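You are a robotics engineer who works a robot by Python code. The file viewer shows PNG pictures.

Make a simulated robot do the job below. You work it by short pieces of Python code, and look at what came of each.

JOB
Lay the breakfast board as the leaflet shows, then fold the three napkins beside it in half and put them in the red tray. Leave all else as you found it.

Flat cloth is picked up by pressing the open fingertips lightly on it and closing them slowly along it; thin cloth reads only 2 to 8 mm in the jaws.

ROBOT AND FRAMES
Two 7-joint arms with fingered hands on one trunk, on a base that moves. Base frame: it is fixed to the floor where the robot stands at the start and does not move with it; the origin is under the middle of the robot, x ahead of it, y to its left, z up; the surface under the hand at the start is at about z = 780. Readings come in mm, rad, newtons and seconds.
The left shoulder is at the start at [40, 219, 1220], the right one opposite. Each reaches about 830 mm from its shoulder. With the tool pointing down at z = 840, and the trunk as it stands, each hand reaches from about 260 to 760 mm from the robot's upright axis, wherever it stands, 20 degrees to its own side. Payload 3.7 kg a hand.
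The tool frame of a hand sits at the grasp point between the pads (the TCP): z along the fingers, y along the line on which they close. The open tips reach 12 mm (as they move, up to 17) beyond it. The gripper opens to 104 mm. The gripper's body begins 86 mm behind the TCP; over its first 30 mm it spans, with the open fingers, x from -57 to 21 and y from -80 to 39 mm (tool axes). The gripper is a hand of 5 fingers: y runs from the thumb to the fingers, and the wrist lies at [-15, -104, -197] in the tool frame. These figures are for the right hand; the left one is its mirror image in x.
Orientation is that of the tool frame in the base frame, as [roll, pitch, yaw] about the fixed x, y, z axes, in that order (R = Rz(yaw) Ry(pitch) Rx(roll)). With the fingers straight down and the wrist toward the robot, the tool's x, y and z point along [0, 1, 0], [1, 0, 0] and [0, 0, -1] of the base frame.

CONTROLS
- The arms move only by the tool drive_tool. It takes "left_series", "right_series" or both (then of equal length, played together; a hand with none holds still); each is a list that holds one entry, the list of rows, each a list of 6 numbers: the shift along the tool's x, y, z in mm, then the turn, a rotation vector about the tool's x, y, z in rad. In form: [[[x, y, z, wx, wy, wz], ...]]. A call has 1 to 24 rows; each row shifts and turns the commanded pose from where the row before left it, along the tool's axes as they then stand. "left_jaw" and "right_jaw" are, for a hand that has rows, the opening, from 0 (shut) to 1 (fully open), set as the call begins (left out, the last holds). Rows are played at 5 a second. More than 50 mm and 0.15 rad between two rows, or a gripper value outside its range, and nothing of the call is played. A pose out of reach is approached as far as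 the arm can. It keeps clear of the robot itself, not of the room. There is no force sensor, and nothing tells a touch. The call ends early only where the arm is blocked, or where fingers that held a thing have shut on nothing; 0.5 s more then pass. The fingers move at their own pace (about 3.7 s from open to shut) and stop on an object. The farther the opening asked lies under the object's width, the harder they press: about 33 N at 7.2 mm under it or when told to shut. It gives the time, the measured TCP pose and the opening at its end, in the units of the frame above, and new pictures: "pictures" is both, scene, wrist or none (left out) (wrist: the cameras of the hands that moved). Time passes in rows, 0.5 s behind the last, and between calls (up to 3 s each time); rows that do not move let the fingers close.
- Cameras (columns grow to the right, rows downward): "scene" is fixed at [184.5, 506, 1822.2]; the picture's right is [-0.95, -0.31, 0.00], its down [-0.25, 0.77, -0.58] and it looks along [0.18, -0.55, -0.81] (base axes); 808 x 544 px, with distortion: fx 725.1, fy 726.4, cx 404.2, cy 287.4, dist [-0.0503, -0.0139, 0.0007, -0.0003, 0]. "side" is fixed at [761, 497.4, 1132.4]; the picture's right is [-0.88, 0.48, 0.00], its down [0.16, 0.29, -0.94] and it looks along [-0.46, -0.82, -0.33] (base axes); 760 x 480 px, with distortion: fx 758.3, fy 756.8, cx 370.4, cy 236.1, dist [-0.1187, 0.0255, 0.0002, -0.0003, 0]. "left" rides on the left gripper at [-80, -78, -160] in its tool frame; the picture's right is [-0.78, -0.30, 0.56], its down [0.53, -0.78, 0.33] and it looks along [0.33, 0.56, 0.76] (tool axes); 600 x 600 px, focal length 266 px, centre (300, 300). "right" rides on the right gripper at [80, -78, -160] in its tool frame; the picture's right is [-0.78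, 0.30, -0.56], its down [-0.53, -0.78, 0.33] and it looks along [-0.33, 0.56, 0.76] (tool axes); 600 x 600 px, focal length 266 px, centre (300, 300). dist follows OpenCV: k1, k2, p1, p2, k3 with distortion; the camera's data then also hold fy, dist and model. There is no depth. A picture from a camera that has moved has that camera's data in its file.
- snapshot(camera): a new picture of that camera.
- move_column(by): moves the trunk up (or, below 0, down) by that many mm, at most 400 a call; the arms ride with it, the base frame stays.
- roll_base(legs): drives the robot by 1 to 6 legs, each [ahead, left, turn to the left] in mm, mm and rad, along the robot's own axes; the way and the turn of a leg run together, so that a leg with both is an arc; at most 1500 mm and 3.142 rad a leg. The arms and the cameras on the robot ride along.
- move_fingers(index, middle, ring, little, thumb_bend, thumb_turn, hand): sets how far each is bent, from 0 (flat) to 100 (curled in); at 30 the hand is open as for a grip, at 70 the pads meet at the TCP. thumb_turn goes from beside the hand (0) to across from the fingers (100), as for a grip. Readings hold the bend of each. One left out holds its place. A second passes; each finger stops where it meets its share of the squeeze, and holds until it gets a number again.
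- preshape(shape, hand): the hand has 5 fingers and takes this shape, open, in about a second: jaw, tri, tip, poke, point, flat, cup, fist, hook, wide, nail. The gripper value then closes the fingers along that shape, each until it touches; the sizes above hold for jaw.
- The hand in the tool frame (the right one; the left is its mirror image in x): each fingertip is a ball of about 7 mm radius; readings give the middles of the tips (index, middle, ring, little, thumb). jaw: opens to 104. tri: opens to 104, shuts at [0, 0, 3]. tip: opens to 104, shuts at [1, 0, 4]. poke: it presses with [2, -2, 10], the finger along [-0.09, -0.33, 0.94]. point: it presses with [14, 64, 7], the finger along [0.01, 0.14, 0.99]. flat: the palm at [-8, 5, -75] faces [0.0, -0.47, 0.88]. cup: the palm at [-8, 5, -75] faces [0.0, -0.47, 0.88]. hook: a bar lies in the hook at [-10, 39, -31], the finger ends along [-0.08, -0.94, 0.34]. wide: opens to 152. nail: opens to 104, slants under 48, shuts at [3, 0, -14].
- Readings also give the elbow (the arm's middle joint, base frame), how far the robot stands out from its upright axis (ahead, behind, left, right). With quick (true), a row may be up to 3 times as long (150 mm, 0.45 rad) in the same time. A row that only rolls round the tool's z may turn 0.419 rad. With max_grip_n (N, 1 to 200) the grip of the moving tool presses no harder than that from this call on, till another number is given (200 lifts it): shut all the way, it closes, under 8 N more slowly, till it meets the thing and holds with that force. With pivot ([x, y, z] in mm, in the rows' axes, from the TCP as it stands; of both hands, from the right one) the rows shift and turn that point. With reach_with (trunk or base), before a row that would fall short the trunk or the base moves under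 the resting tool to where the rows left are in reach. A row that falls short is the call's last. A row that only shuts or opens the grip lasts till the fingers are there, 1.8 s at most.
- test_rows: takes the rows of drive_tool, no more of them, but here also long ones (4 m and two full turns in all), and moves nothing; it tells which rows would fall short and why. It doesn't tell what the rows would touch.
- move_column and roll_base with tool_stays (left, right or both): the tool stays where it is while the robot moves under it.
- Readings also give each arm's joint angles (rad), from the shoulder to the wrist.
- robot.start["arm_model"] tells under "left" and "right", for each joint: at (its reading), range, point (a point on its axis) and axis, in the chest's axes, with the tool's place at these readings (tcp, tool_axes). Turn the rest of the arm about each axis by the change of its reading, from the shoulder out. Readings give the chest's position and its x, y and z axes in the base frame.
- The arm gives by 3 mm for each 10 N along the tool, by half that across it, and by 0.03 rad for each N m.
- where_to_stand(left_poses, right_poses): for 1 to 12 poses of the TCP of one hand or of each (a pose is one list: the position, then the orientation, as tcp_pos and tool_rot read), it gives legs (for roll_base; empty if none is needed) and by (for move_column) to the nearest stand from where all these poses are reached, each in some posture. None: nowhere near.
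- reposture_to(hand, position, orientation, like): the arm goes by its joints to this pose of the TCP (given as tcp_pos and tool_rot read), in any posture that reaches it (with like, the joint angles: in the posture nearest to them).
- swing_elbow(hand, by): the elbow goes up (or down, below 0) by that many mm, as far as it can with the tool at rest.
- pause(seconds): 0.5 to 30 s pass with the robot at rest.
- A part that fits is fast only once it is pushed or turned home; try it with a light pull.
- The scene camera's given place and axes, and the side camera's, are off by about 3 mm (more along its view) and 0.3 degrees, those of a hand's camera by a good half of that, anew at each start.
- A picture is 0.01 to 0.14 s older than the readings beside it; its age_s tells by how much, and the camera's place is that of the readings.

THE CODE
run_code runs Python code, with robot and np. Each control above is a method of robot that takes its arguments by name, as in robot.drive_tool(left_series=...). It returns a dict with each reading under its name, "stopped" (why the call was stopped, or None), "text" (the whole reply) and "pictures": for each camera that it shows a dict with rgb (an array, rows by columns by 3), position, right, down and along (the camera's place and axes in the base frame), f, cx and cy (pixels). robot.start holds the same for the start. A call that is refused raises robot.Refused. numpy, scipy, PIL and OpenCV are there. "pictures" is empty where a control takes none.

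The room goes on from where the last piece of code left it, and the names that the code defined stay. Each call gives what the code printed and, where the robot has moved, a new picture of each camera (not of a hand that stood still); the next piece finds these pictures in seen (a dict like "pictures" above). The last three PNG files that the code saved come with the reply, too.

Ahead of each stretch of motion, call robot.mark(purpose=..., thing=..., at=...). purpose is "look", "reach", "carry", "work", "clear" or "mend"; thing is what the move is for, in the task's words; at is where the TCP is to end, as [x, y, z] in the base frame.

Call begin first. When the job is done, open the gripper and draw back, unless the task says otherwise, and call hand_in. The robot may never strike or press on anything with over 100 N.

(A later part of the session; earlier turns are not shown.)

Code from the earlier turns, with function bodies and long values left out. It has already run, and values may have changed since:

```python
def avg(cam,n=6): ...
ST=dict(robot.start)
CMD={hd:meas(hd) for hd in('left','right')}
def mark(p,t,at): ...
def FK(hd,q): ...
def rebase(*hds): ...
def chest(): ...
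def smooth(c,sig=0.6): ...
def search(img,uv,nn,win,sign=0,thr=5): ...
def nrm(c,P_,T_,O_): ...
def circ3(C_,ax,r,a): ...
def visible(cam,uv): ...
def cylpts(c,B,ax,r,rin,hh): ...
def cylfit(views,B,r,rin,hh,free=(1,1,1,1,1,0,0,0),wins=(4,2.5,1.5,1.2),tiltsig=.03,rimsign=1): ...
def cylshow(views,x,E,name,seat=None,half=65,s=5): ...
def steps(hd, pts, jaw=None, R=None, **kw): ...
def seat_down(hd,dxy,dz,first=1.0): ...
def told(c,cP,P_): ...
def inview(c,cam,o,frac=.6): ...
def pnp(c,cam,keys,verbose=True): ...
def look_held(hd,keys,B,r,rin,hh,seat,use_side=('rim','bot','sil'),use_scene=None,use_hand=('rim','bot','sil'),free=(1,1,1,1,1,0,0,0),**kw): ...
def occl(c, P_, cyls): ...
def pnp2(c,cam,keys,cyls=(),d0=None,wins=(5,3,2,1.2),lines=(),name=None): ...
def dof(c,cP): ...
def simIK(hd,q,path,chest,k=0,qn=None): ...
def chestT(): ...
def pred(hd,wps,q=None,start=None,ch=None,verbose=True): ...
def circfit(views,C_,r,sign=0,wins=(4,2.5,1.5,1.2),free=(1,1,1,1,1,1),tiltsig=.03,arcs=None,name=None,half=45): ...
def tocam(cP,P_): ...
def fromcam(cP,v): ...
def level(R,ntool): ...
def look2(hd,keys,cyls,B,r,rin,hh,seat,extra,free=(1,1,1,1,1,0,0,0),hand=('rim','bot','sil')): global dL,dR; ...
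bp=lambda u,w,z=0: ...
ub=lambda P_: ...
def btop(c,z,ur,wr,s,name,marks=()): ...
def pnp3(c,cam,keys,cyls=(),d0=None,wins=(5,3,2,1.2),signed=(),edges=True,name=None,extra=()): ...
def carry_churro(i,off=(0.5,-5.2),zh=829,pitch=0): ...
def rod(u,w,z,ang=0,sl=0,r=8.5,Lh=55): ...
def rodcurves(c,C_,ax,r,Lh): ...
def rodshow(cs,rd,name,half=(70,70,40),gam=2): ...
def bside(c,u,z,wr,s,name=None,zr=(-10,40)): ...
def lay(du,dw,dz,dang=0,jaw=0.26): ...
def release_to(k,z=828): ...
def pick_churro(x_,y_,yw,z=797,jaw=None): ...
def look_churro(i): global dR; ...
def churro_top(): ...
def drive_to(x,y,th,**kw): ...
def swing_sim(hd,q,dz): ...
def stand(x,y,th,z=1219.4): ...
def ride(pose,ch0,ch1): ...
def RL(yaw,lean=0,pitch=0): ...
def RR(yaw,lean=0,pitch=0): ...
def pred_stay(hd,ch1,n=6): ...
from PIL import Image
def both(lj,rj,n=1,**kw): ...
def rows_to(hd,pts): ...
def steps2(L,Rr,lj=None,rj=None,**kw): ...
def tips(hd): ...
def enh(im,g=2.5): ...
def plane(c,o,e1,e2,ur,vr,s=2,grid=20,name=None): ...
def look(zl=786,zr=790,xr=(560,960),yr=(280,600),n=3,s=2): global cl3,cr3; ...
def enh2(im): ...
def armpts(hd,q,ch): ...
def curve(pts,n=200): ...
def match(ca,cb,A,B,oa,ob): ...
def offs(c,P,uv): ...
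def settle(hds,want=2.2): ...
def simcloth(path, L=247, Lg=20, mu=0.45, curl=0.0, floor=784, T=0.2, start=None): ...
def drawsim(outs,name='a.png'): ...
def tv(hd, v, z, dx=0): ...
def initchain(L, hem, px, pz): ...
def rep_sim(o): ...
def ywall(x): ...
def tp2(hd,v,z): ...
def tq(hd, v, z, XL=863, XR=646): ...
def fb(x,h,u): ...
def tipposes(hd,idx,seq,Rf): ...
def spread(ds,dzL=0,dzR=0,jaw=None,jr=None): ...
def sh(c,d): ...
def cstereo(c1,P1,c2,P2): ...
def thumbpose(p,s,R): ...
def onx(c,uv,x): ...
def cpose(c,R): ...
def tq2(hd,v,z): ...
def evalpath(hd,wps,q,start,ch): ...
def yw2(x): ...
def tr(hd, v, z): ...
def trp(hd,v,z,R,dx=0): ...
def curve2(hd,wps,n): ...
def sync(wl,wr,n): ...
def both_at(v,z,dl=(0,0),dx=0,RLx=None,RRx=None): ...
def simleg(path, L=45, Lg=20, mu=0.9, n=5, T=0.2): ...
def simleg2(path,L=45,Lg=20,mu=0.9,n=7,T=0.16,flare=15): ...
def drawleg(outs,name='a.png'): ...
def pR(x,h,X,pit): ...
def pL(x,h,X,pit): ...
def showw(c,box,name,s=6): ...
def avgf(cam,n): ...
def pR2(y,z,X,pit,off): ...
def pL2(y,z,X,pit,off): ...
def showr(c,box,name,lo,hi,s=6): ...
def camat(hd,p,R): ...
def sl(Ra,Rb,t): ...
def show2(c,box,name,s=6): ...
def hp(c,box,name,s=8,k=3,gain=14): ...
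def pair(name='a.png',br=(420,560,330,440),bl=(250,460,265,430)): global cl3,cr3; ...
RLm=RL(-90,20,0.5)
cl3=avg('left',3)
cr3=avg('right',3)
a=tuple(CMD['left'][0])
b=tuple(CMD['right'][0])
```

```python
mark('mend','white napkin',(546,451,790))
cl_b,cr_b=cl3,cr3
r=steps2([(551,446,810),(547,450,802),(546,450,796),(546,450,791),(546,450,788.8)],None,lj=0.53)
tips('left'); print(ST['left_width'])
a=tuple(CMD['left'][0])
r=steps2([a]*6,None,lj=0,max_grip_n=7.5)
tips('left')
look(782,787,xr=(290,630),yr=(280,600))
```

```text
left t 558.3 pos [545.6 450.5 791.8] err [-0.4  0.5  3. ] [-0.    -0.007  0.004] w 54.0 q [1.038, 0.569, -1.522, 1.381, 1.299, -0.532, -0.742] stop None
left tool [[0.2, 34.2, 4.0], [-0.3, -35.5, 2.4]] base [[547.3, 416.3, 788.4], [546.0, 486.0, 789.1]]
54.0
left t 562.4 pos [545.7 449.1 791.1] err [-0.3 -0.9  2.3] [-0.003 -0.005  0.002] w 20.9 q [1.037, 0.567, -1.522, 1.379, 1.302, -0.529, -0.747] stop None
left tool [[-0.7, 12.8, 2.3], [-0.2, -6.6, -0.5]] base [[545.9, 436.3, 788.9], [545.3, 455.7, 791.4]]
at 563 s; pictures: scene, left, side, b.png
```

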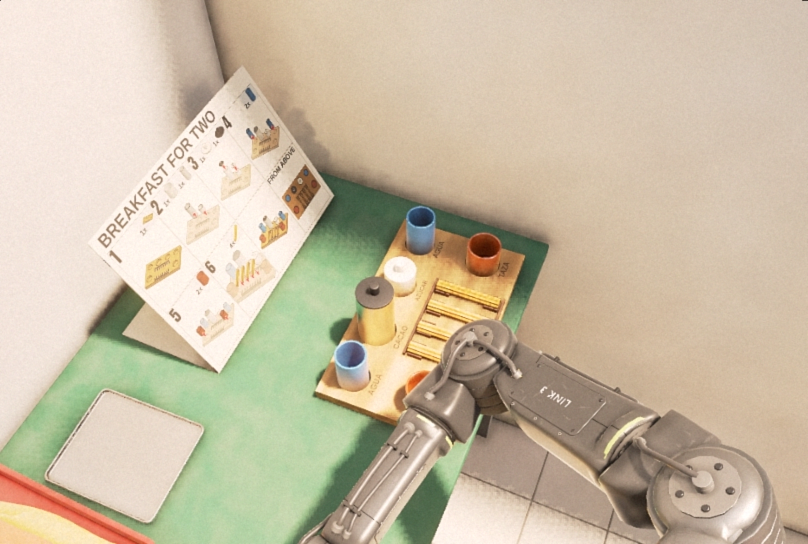

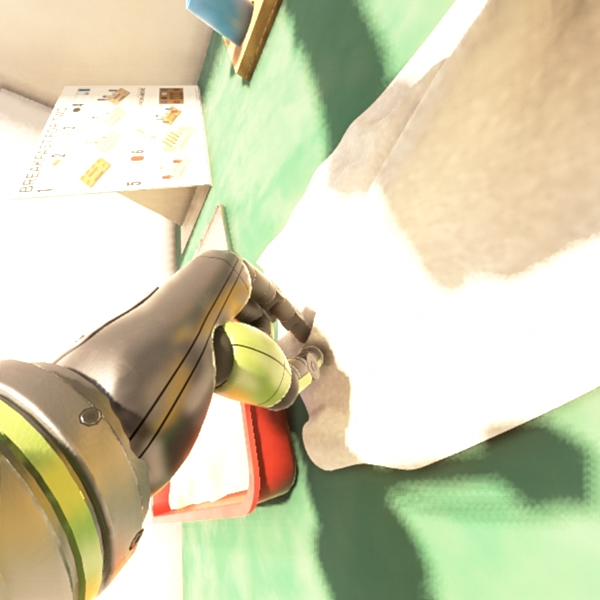

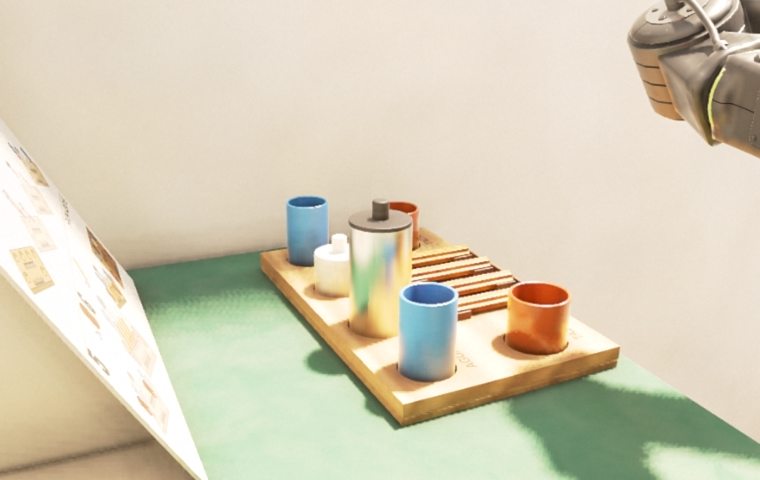

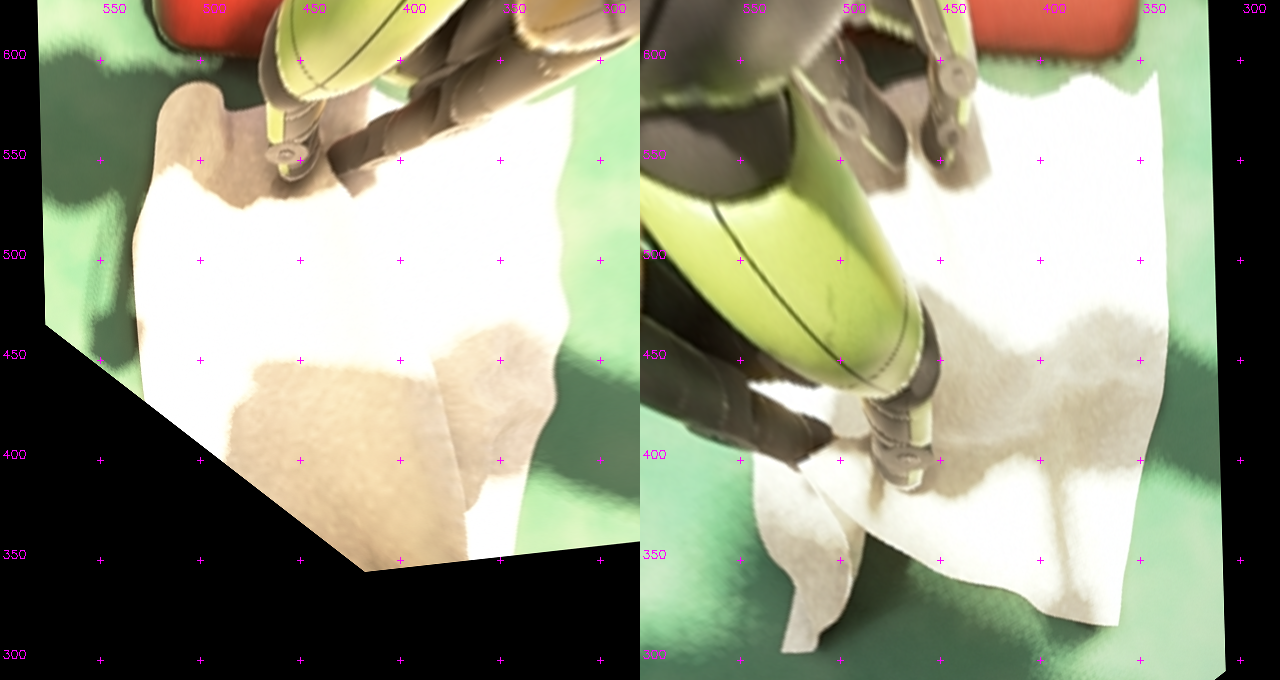

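```python
r=steps2([(546,449.5,789.8),(546,449.5,790.4)]+[(546,449.5,790.4)]*3,None,lj=0,max_grip_n=6)
tips('left'); print(ST['left_width'])
look(782,787,xr=(450,630),yr=(370,550),s=4)
show2(cl3,(260,280,380,420),'a.png',7)
Image.fromarray(cr3['rgb'][380:500,330:450]).resize((840,840),Image.BICUBIC).save('c.png')
```

```text
left t 563.7 pos [545.8 449.8 791. ] err [-0.2  0.3  0.6] [-0.003 -0.003  0.002] w 17.3 q [1.037, 0.569, -1.52, 1.381, 1.309, -0.531, -0.75] stop None
left tool [[-1.0, 11.1, 1.7], [-1.1, -5.5, 0.7]] base [[545.5, 438.7, 789.2], [545.0, 455.3, 789.9]]
17.3
at 564 s; pictures: scene, left, side, b.png, a.png, c.png
```

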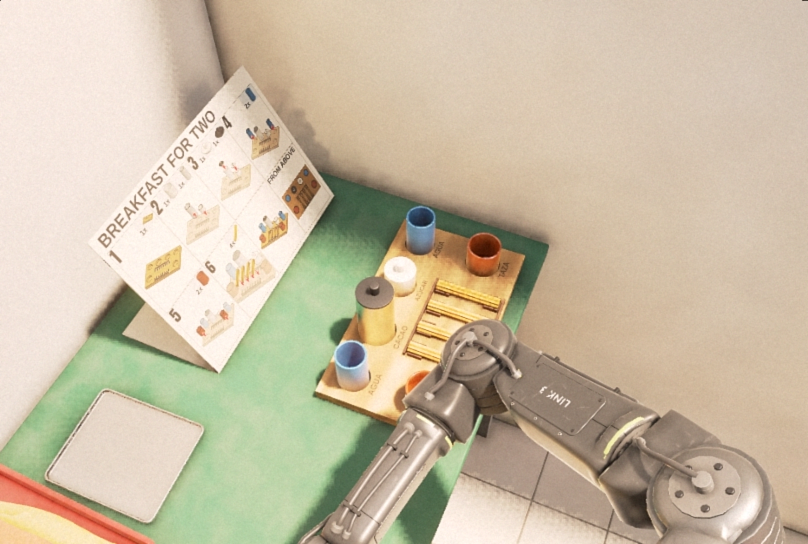

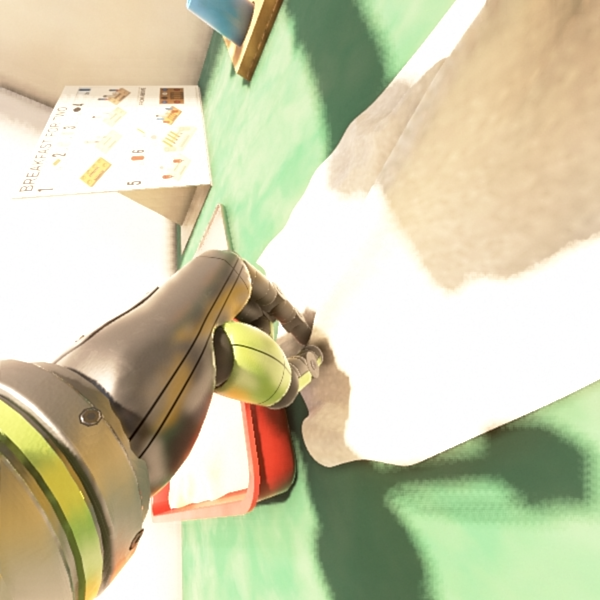

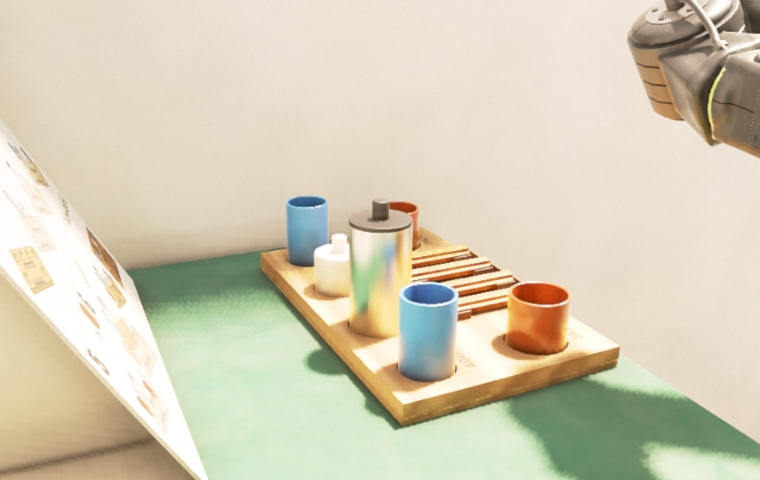

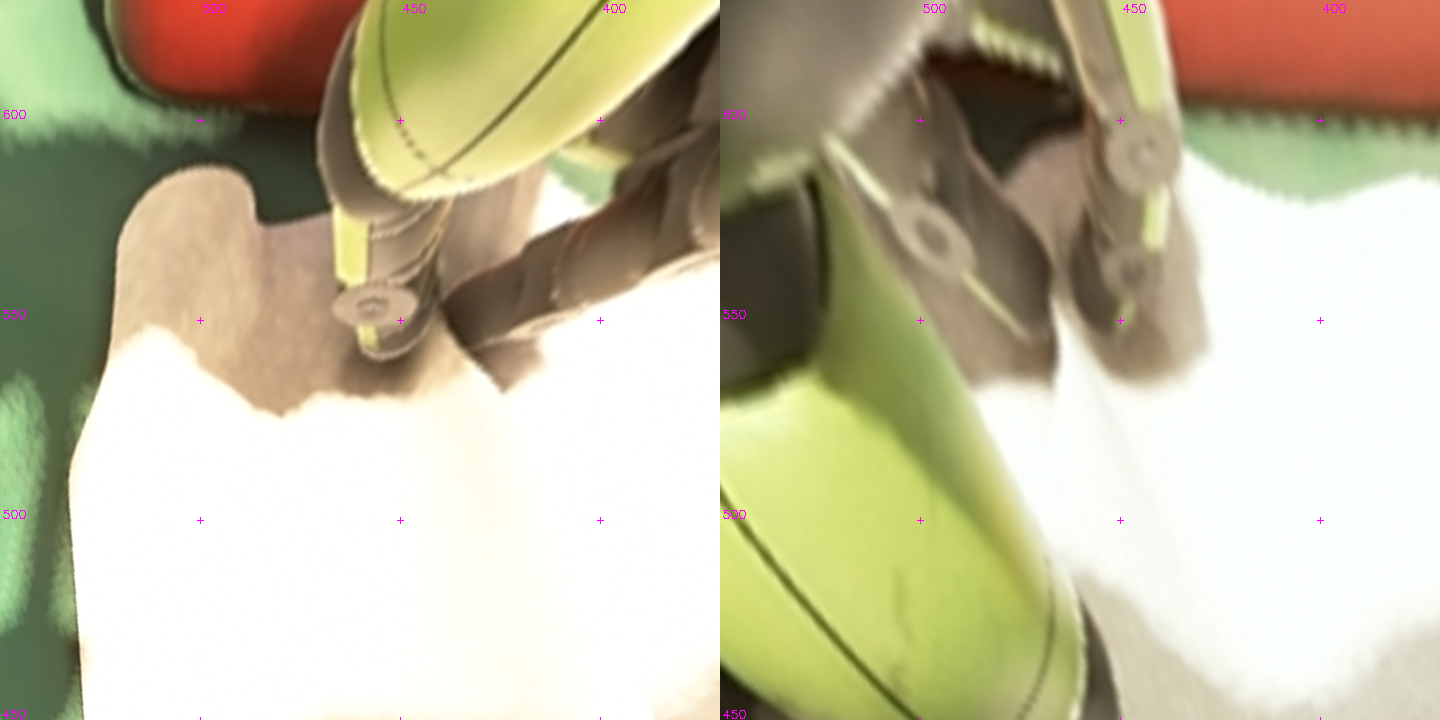

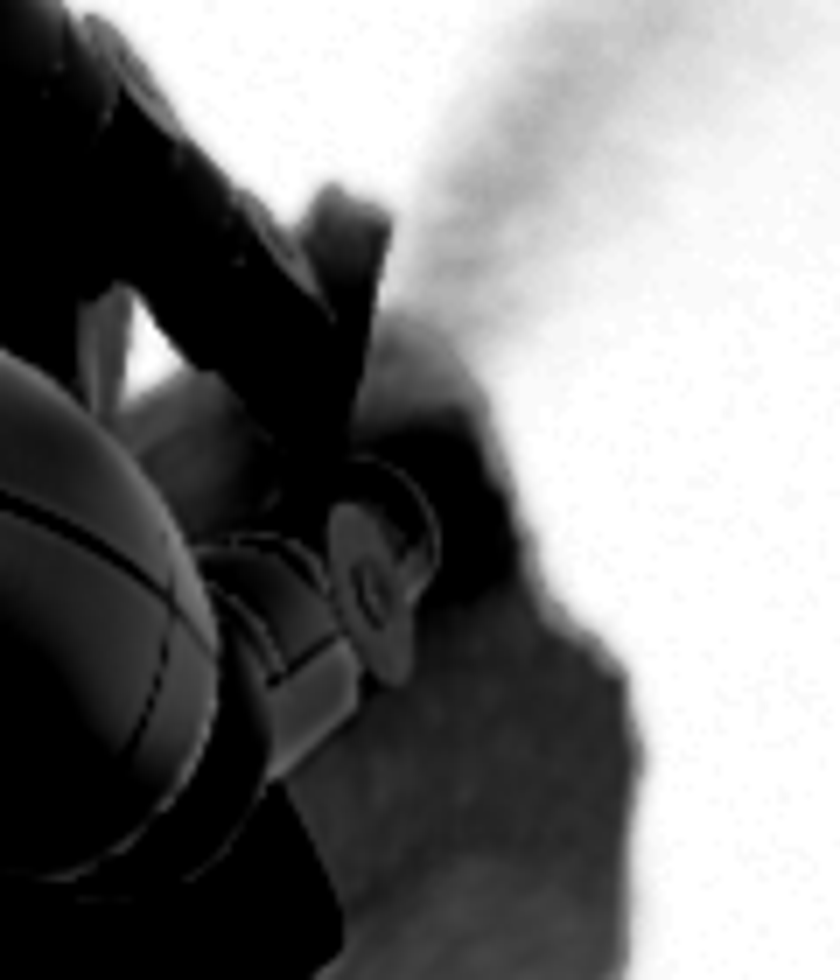

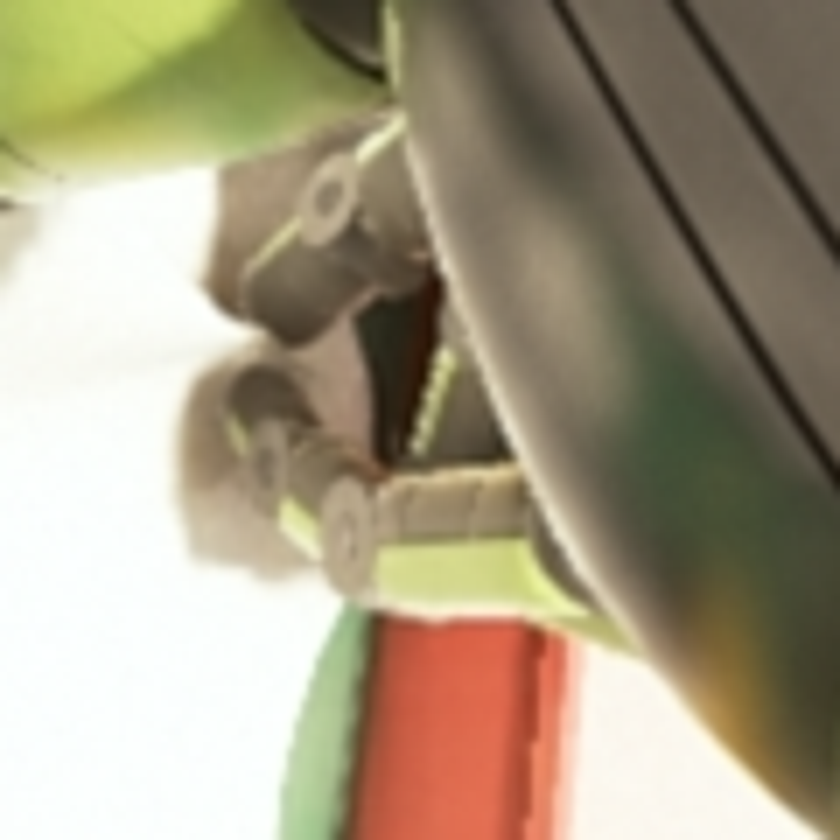

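```python
r=steps2([(546,449.5,792),(546,449.5,794),(546,449,798),(546,448,805),(546,447,815),(546,446,826),(546,445,835)],None)
tips('left'); print(ST['left_width'])
look(782,787,xr=(290,630),yr=(280,600))
```

```text
left t 565.4 pos [545.2 445.7 833.8] err [-0.8  0.7 -1.2] [-0.001 -0.003  0.002] w 0.0 q [1.119, 0.602, -1.527, 1.48, 1.286, -0.599, -0.649] stop stopped in row 7 (left hand): the held thing left the tool; the commanded pose is now the measured one
time: 565.4
left_tcp_pos: [545.2, 445.7, 833.8]
left_tool_rot: [3.131, -0.352, 0.006]
left_width: 0.0
left_shape: tip
left_bend: [67.0, 93.0, 95.0, 96.0, 70.0, 100.0]
left_fingertips: [[-0.7, 8.4, 3.5], [9.2, -4.5, -47.6], [25.6, -6.6, -55.3], [36.0, -9.6, -62.0], [-0.4, -5.3, 2.7]]
left_joint angles: [1.119, 0.602, -1.527, 1.48, 1.286, -0.599, -0.649]
left_elbow: [339.2, 792.9, 1102.0]
right_tcp_pos: [357.5, 458.4, 842.2]
right_tool_rot: [3.133, 0.229, 3.14]
right_width: 5.5
right_shape: tip
right_bend: [71.0, 97.0, 99.0, 100.0, 67.0, 100.0]
right_fingertips: [[2.6, 4.9, 3.4], [-8.6, -3.6, -52.9], [-25.0, -4.8, -60.8], [-35.8, -6.5, -66.7], [0.1, -10.2, 1.9]]
right_joint angles: [1.047, 0.457, -1.585, 1.885, 1.042, -0.799, -0.361]
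right_elbow: [226.1, 78.1, 1073.0]
left joints allow a turn about the tool's z of: [2.618, -1.222]
trunk travel left (down, up): [-457.0, 15.0]
robot x, y, heading: [-5.7, 463.7, -0.172]
stands out: [590.0, 300.0, 450.0, 400.0]
chest position: [-3.5, 463.5, 1219.3]
chest axes: [[0.9858, -0.1677, -0.0027], [0.1677, 0.9858, -0.0004], [0.0027, 0.0, 1.0]]
stopped in row 7 (left hand): the held thing left the tool; the commanded pose is now the measured one
left tool [[-0.7, 8.4, 3.5], [-0.4, -5.3, 2.7]] base [[545.8, 437.3, 830.4], [545.7, 451.0, 831.1]]
0.0
at 565 s; pictures: scene, left, side, b.png
```

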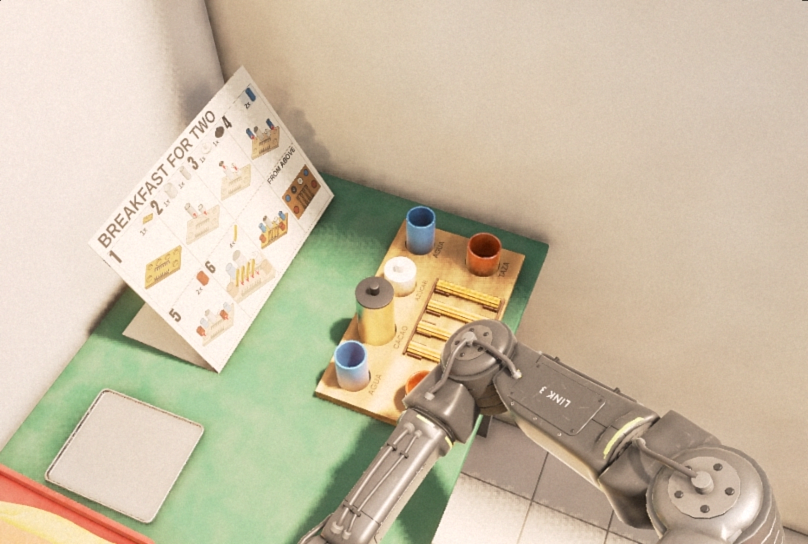

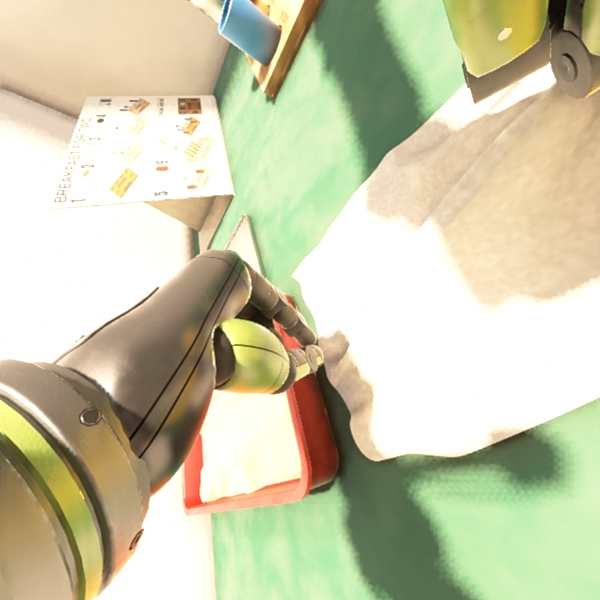

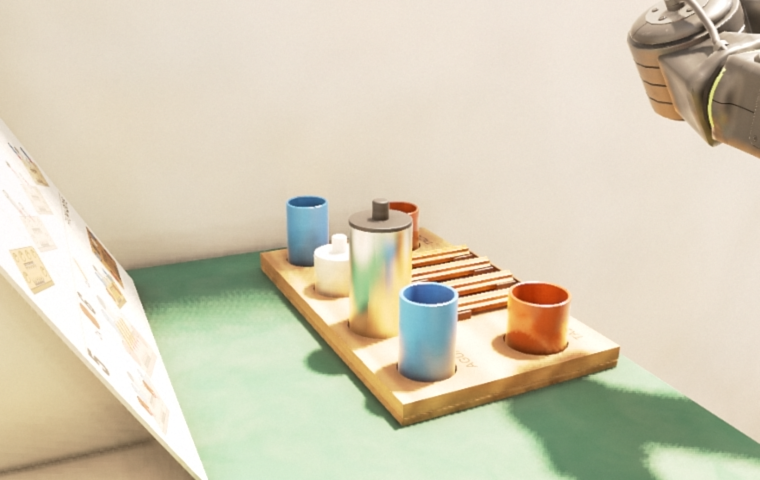

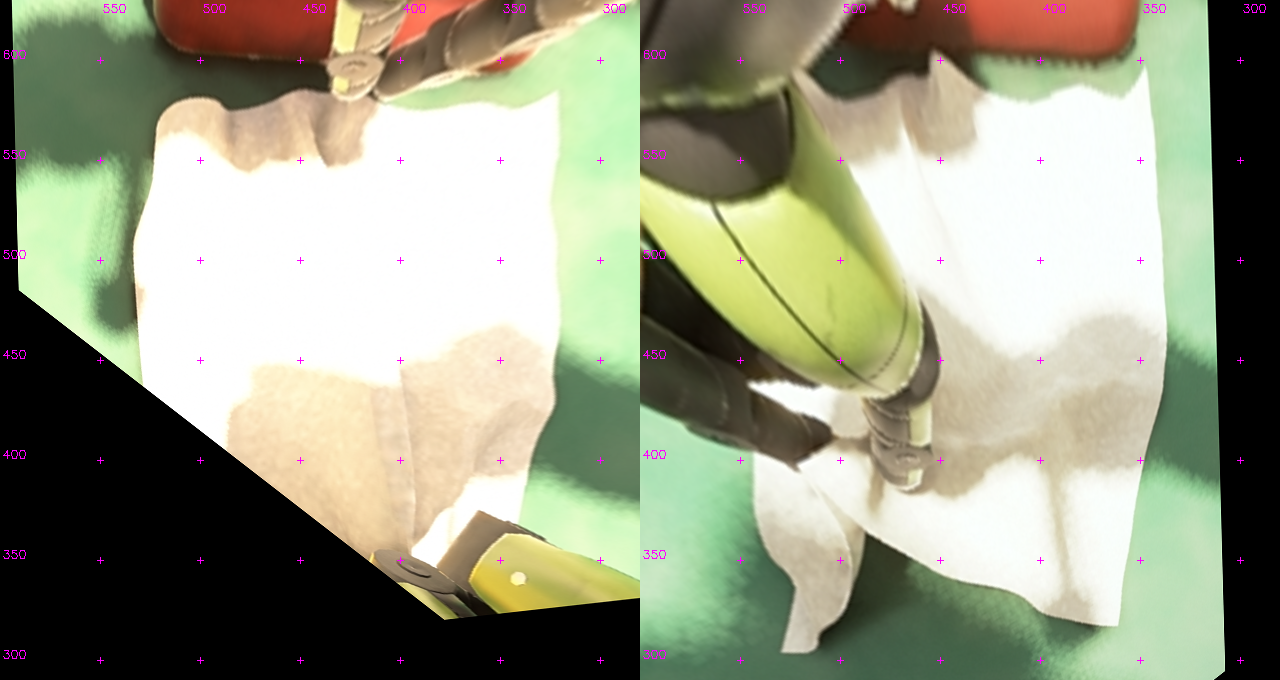

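```python
rebase('left')
r=steps2([((546,447,830),RLm),((546,449,826),RLm),((546,450,822),RLm),((546,451,818),RLm),((546,451,814),RLm),((546,451,810),RLm),((546,451,806),RLm)],None,lj=0.56,max_grip_n=7.5)
print(ST['left_width'])
r=steps2([(546,451,798),(546,451,792),(546,451,788.6)],None)
tips('left'); print(ST['left_width'])
a=tuple(CMD['left'][0])
r=steps2([a]*4,None,lj=0,max_grip_n=7.5)
tips('left')
look(782,787,xr=(450,630),yr=(330,550),s=3)
Image.fromarray(cr3['rgb'][380:500,330:450]).resize((840,840),Image.BICUBIC).save('c.png')
```

```text
left t 567.2 pos [546.6 450.8 805.7] err [ 0.6 -0.2 -0.3] [-0.001 -0.003  0.002] w 57.1 q [1.072, 0.586, -1.531, 1.415, 1.307, -0.55, -0.719] stop None
57.1
left t 568.1 pos [545.7 450.3 792. ] err [-0.3 -0.7  3.4] [-0.002 -0.007  0.004] w 57.3 q [1.045, 0.569, -1.532, 1.381, 1.307, -0.525, -0.742] stop None
left tool [[-0.3, 35.1, 4.0], [0.9, -38.3, 2.9]] base [[547.0, 415.2, 788.5], [547.4, 488.6, 789.2]]
57.3
left t 573.3 pos [547.3 451.9 791.2] err [1.3 0.9 2.6] [ 0.005 -0.005  0.004] w 6.1 q [1.049, 0.571, -1.532, 1.381, 1.306, -0.531, -0.74] stop stopped in row 4 (left hand): the held thing left the tool; the commanded pose is now the measured one
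time: 573.3
left_tcp_pos: [547.3, 451.9, 791.2]
left_tool_rot: [3.138, -0.354, 0.005]
left_width: 6.1
left_shape: tip
left_bend: [74.0, 100.0, 100.0, 100.0, 62.0, 100.0]
left_fingertips: [[-3.9, -7.6, -0.2], [7.4, -1.5, -57.9], [25.4, -4.0, -65.6], [37.1, -5.4, -69.7], [1.2, -17.8, 1.9]]
left_joint angles: [1.049, 0.571, -1.532, 1.381, 1.306, -0.531, -0.74]
left_elbow: [333.0, 785.0, 1082.0]
right_tcp_pos: [357.6, 458.3, 842.0]
right_tool_rot: [3.133, 0.229, 3.14]
right_width: 5.5
right_shape: tip
right_bend: [71.0, 97.0, 99.0, 100.0, 67.0, 100.0]
right_fingertips: [[2.6, 4.9, 3.4], [-8.6, -3.6, -52.9], [-25.0, -4.8, -60.8], [-35.8, -6.5, -66.7], [0.1, -10.2, 1.9]]
right_joint angles: [1.047, 0.456, -1.585, 1.883, 1.044, -0.799, -0.363]
right_elbow: [226.1, 78.1, 1073.0]
left joints allow a turn about the tool's z of: [2.443, -1.047]
trunk travel left (down, up): [-457.0, 15.0]
robot x, y, heading: [-5.7, 463.6, -0.172]
stands out: [590.0, 300.0, 440.0, 400.0]
chest position: [-3.5, 463.6, 1219.0]
chest axes: [[0.9858, -0.168, -0.0026], [0.168, 0.9858, -0.0004], [0.0027, -0.0001, 1.0]]
stopped in row 4 (left hand): the held thing left the tool; the commanded pose is now the measured one
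left tool [[-3.9, -7.6, -0.2], [1.2, -17.8, 1.9]] base [[543.5, 459.5, 790.0], [549.0, 469.7, 789.8]]
at 573 s; pictures: scene, left, side, b.png, c.png
```

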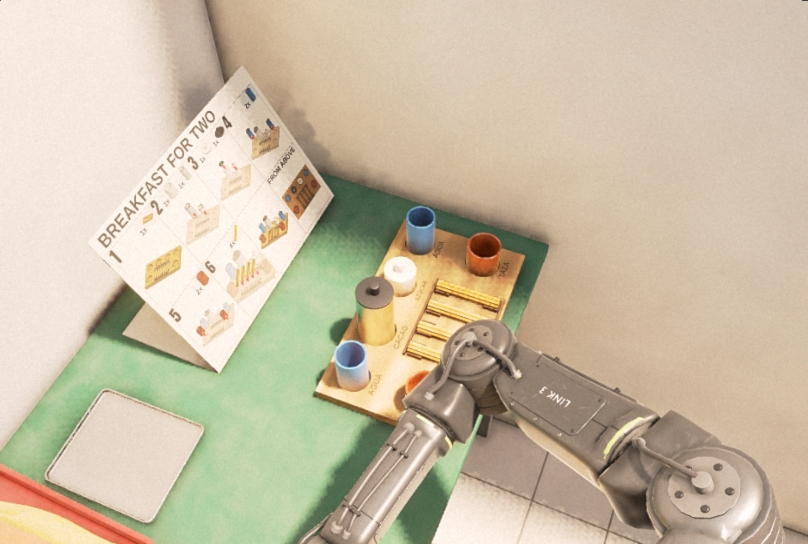

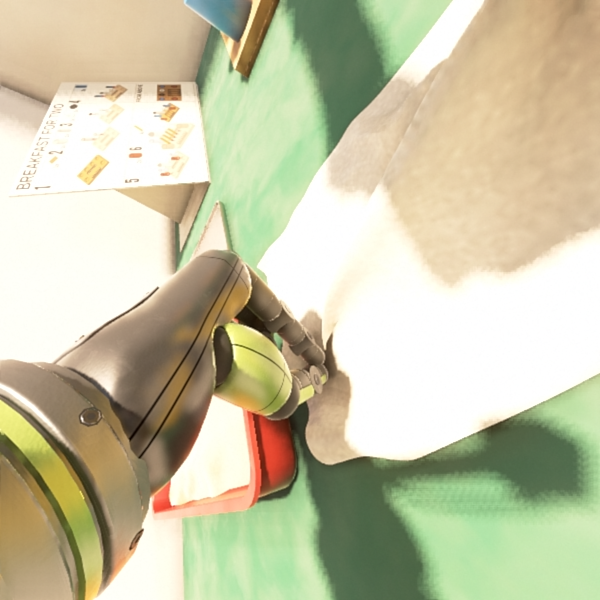

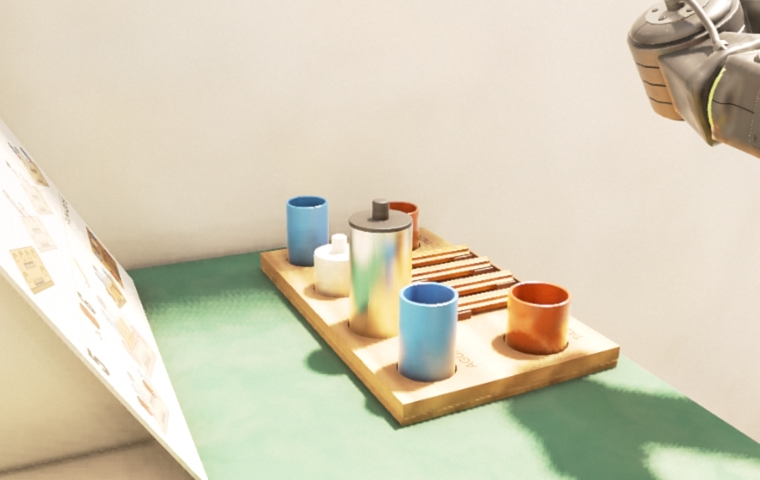

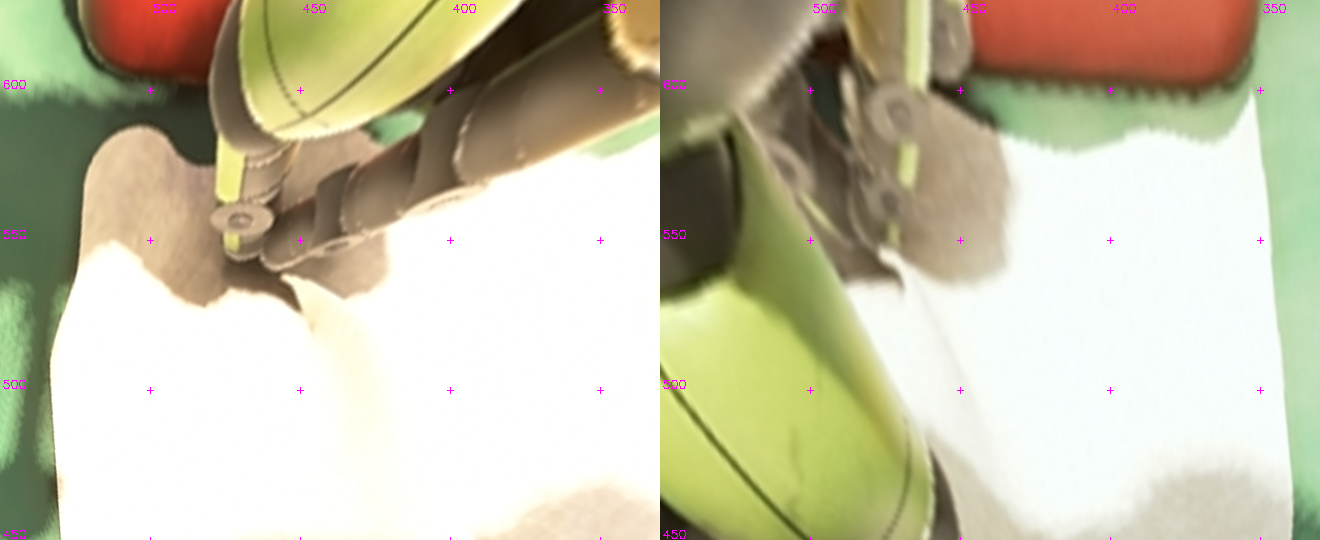

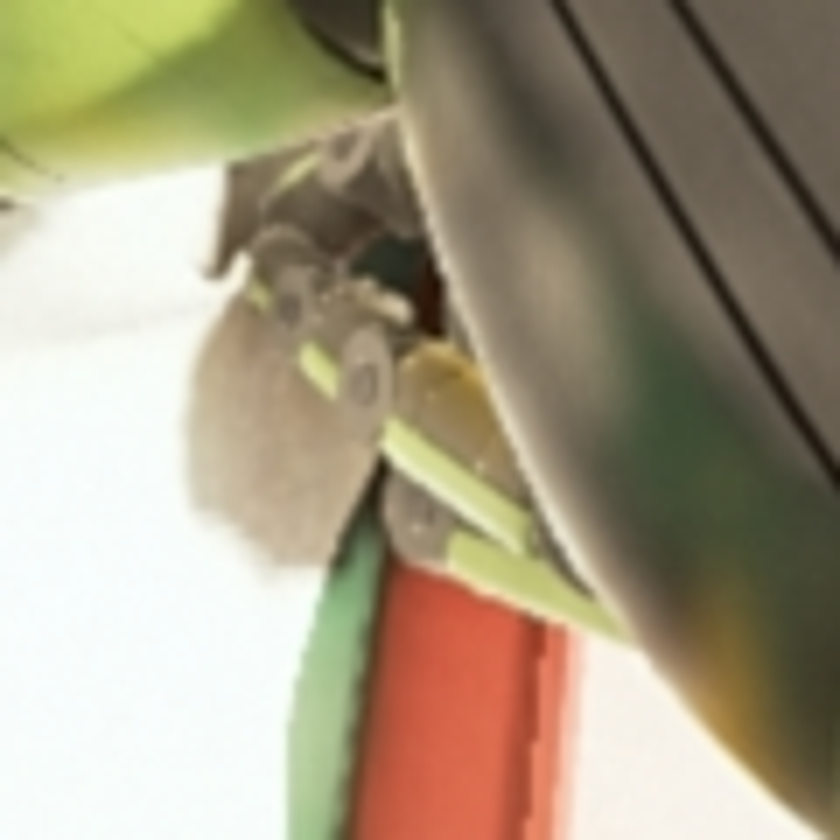

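```python
rebase('left')
L=[((546,451,797),RLm),((546,451,806),RLm),((545,450,816),RLm),((544,449,824),RLm),((543,448,828),RLm),((542,448,830),RLm),((542,448,830),RLm)]
Rr=[(358,459,843),(358,460,847),(358,461,855),(358,462,865),(358,463,874),(358,464,880),(358,464,882)]
r=steps2(L,Rr,lj=0.45,max_grip_n=6)
print(ST['left_width'],ST['right_width'])
look(782,787,xr=(290,630),yr=(280,600))
```

```text
left t 575.0 pos [541.6 448.4 830.2] err [-0.4  0.4  0.2] [ 0.002 -0.005  0.003] w 46.4 q [1.098, 0.611, -1.511, 1.496, 1.257, -0.604, -0.639] stop None
right t 575.0 pos [357.3 464.5 882.5] err [-0.7  0.5  0.5] [-0.001 -0.002  0.002] w 5.5 q [1.11, 0.449, -1.541, 1.95, 1.082, -0.878, -0.307] stop None
46.4 5.5
at 575 s; pictures: scene, right, left, side, b.png
```

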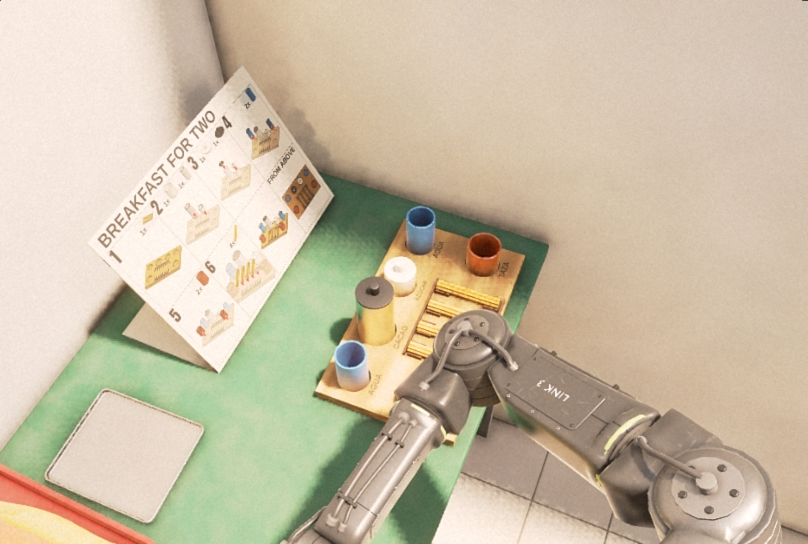

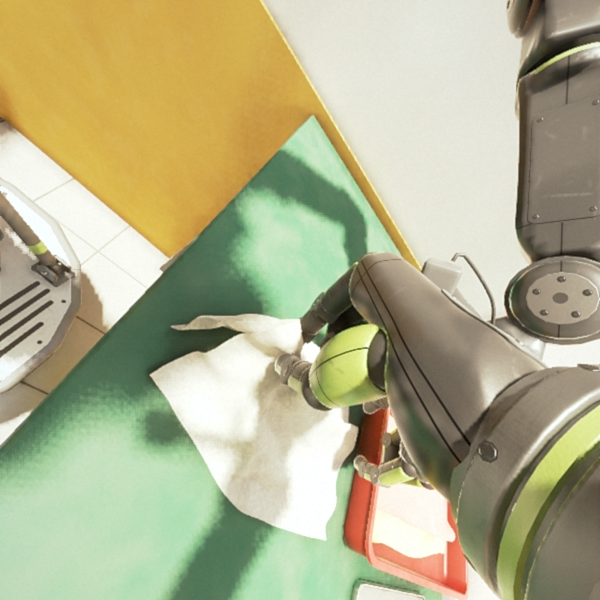

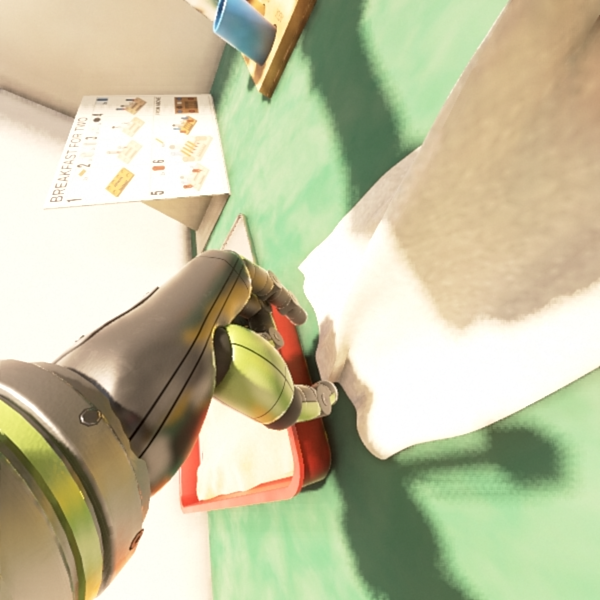

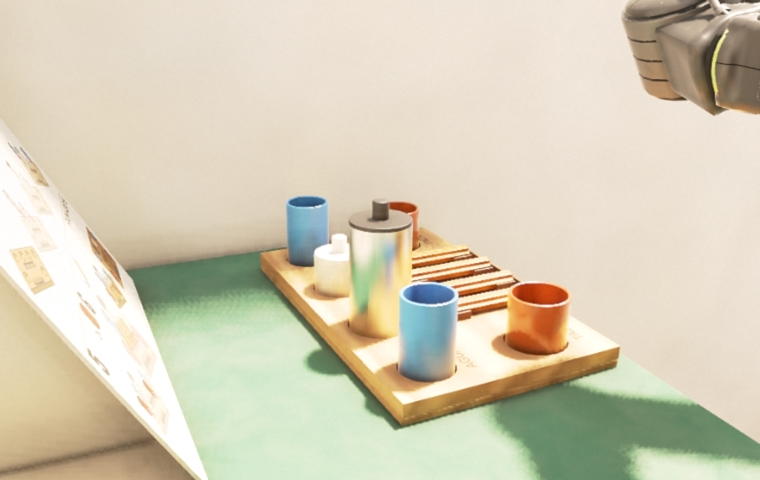

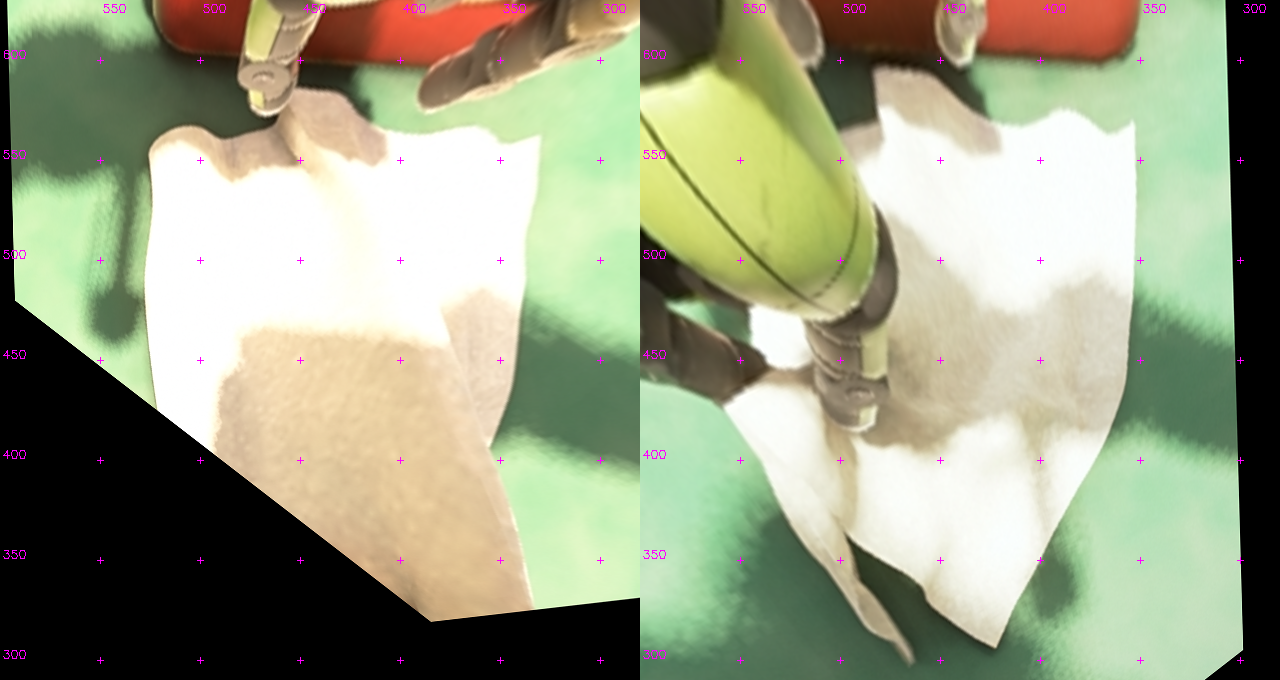

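```python
mark('mend','white napkin',(532,451,793))
r=steps2([(540,449,826),(536,450,816),(533,451,806),(532,451,798),(532,451,793.5)],None,lj=0.56)
tips('left')
a=tuple(CMD['left'][0])
r=steps2([a]*4,None,lj=0,max_grip_n=6)
tips('left'); print(ST['left_width'])
look(782,787,xr=(450,630),yr=(330,550),s=3)
```

```text
left t 577.4 pos [532.  450.1 793.8] err [ 0.  -0.9  0.3] [ 0.002 -0.003  0.003] w 58.0 q [1.031, 0.593, -1.524, 1.452, 1.216, -0.543, -0.651] stop None
left tool [[-0.2, 36.3, 3.6], [0.1, -36.6, 3.2]] base [[533.2, 413.8, 790.6], [533.1, 486.7, 790.6]]
left t 581.1 pos [532.1 450.1 793.8] err [ 0.1 -0.9  0.3] [ 0.002 -0.003  0.003] w 0.0 q [1.031, 0.593, -1.524, 1.452, 1.216, -0.543, -0.651] stop None
left tool [[-1.1, 5.5, 3.9], [-0.1, -8.7, 3.7]] base [[532.4, 444.6, 789.8], [533.3, 458.8, 790.2]]
0.0
at 581 s; pictures: scene, left, side, b.png
```

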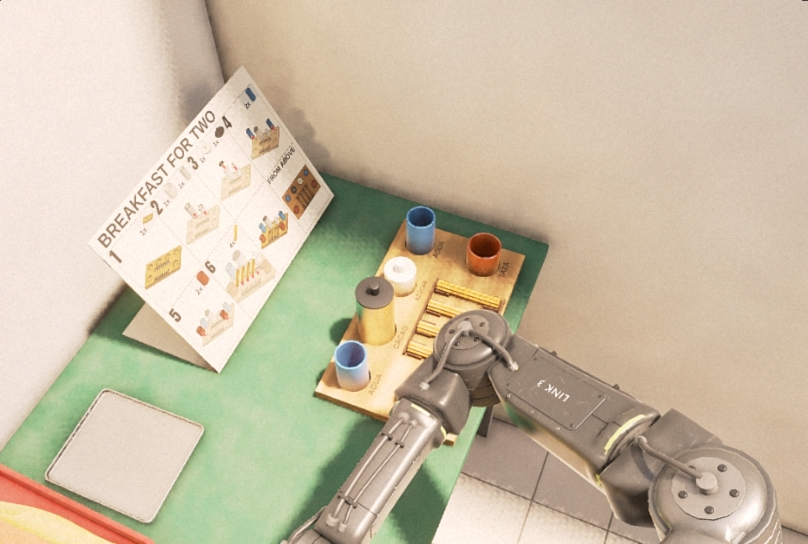

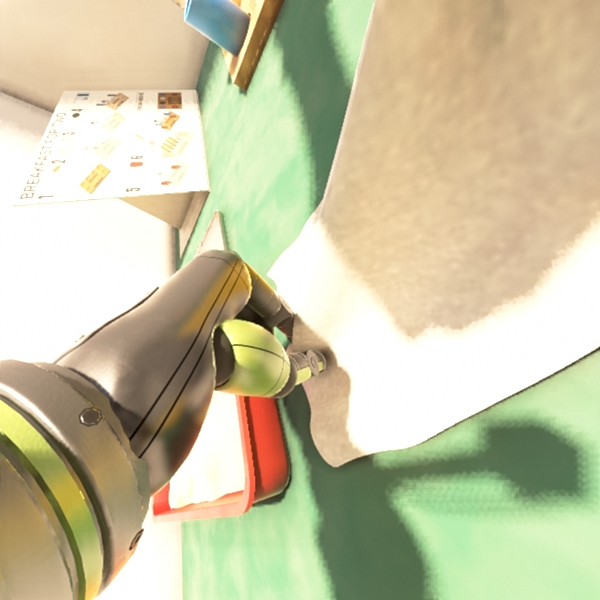

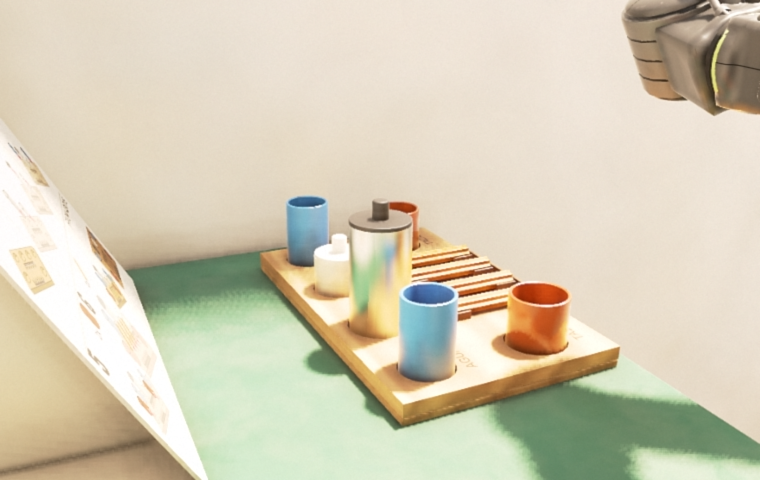

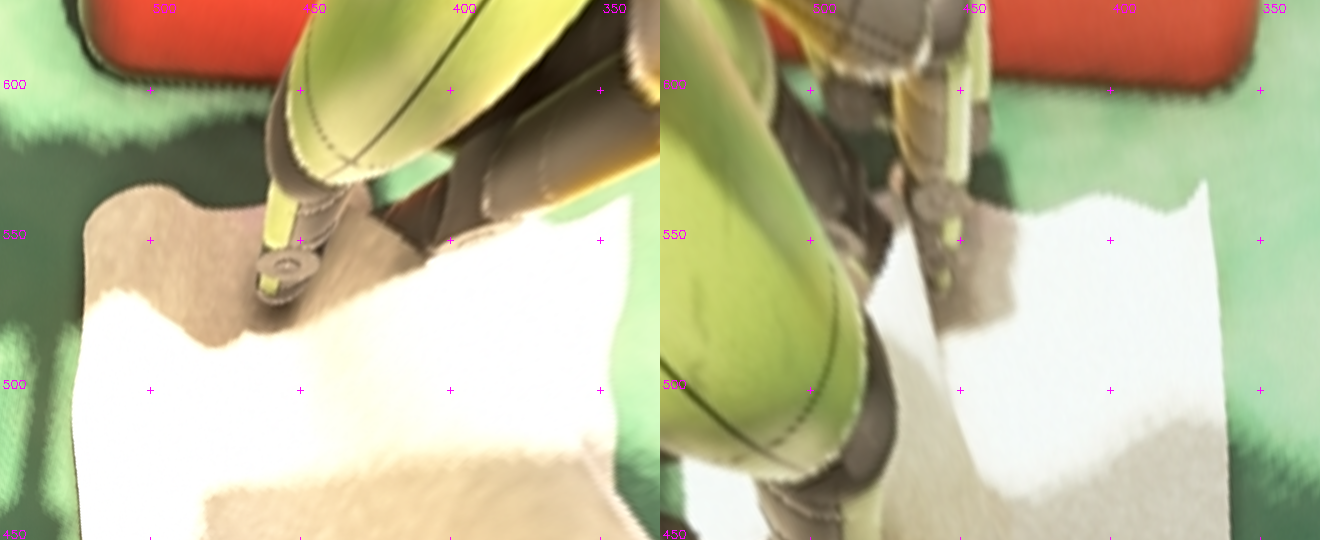

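```python
mark('work','white napkin',(540,450,930))
L=[(532,451,798),(534,451,810),(537,451,828),(539,451,850),(540,451,872),(540,451,892),(540,451,910),(540,451,922),(540,451,928)]
Rr=[(358,464,882),(358,464,882),(358,464,882),(358,464,884),(358,464,892),(358,464,906),(358,464,922),(358,464,935),(358,464,941)]
r=steps2(L,Rr)
print(ST['left_width'],ST['right_width']); tips('left'); tips('right')
cl3=avg('left',3); cr3=avg('right',3)
```

```text
left t 583.5 pos [539.6 450.9 928.3] err [-0.4 -0.1  0.3] [-0.002  0.003  0.001] w 0.0 q [1.255, 0.684, -1.449, 1.662, 1.33, -0.782, -0.552] stop None
right t 583.5 pos [356.8 464.3 940.5] err [-1.2  0.3 -0.5] [-0.002 -0.     0.002] w 5.5 q [1.211, 0.452, -1.47, 2.023, 1.183, -0.974, -0.258] stop None
0.0 5.5
left tool [[-1.1, 5.5, 3.9], [-0.1, -8.7, 3.7]] base [[539.9, 445.4, 924.3], [540.8, 459.6, 924.7]]
right tool [[2.6, 4.9, 3.4], [0.1, -10.2, 1.9]] base [[355.0, 469.2, 936.6], [357.1, 454.1, 938.6]]
at 584 s; pictures: scene, right, left, side
```

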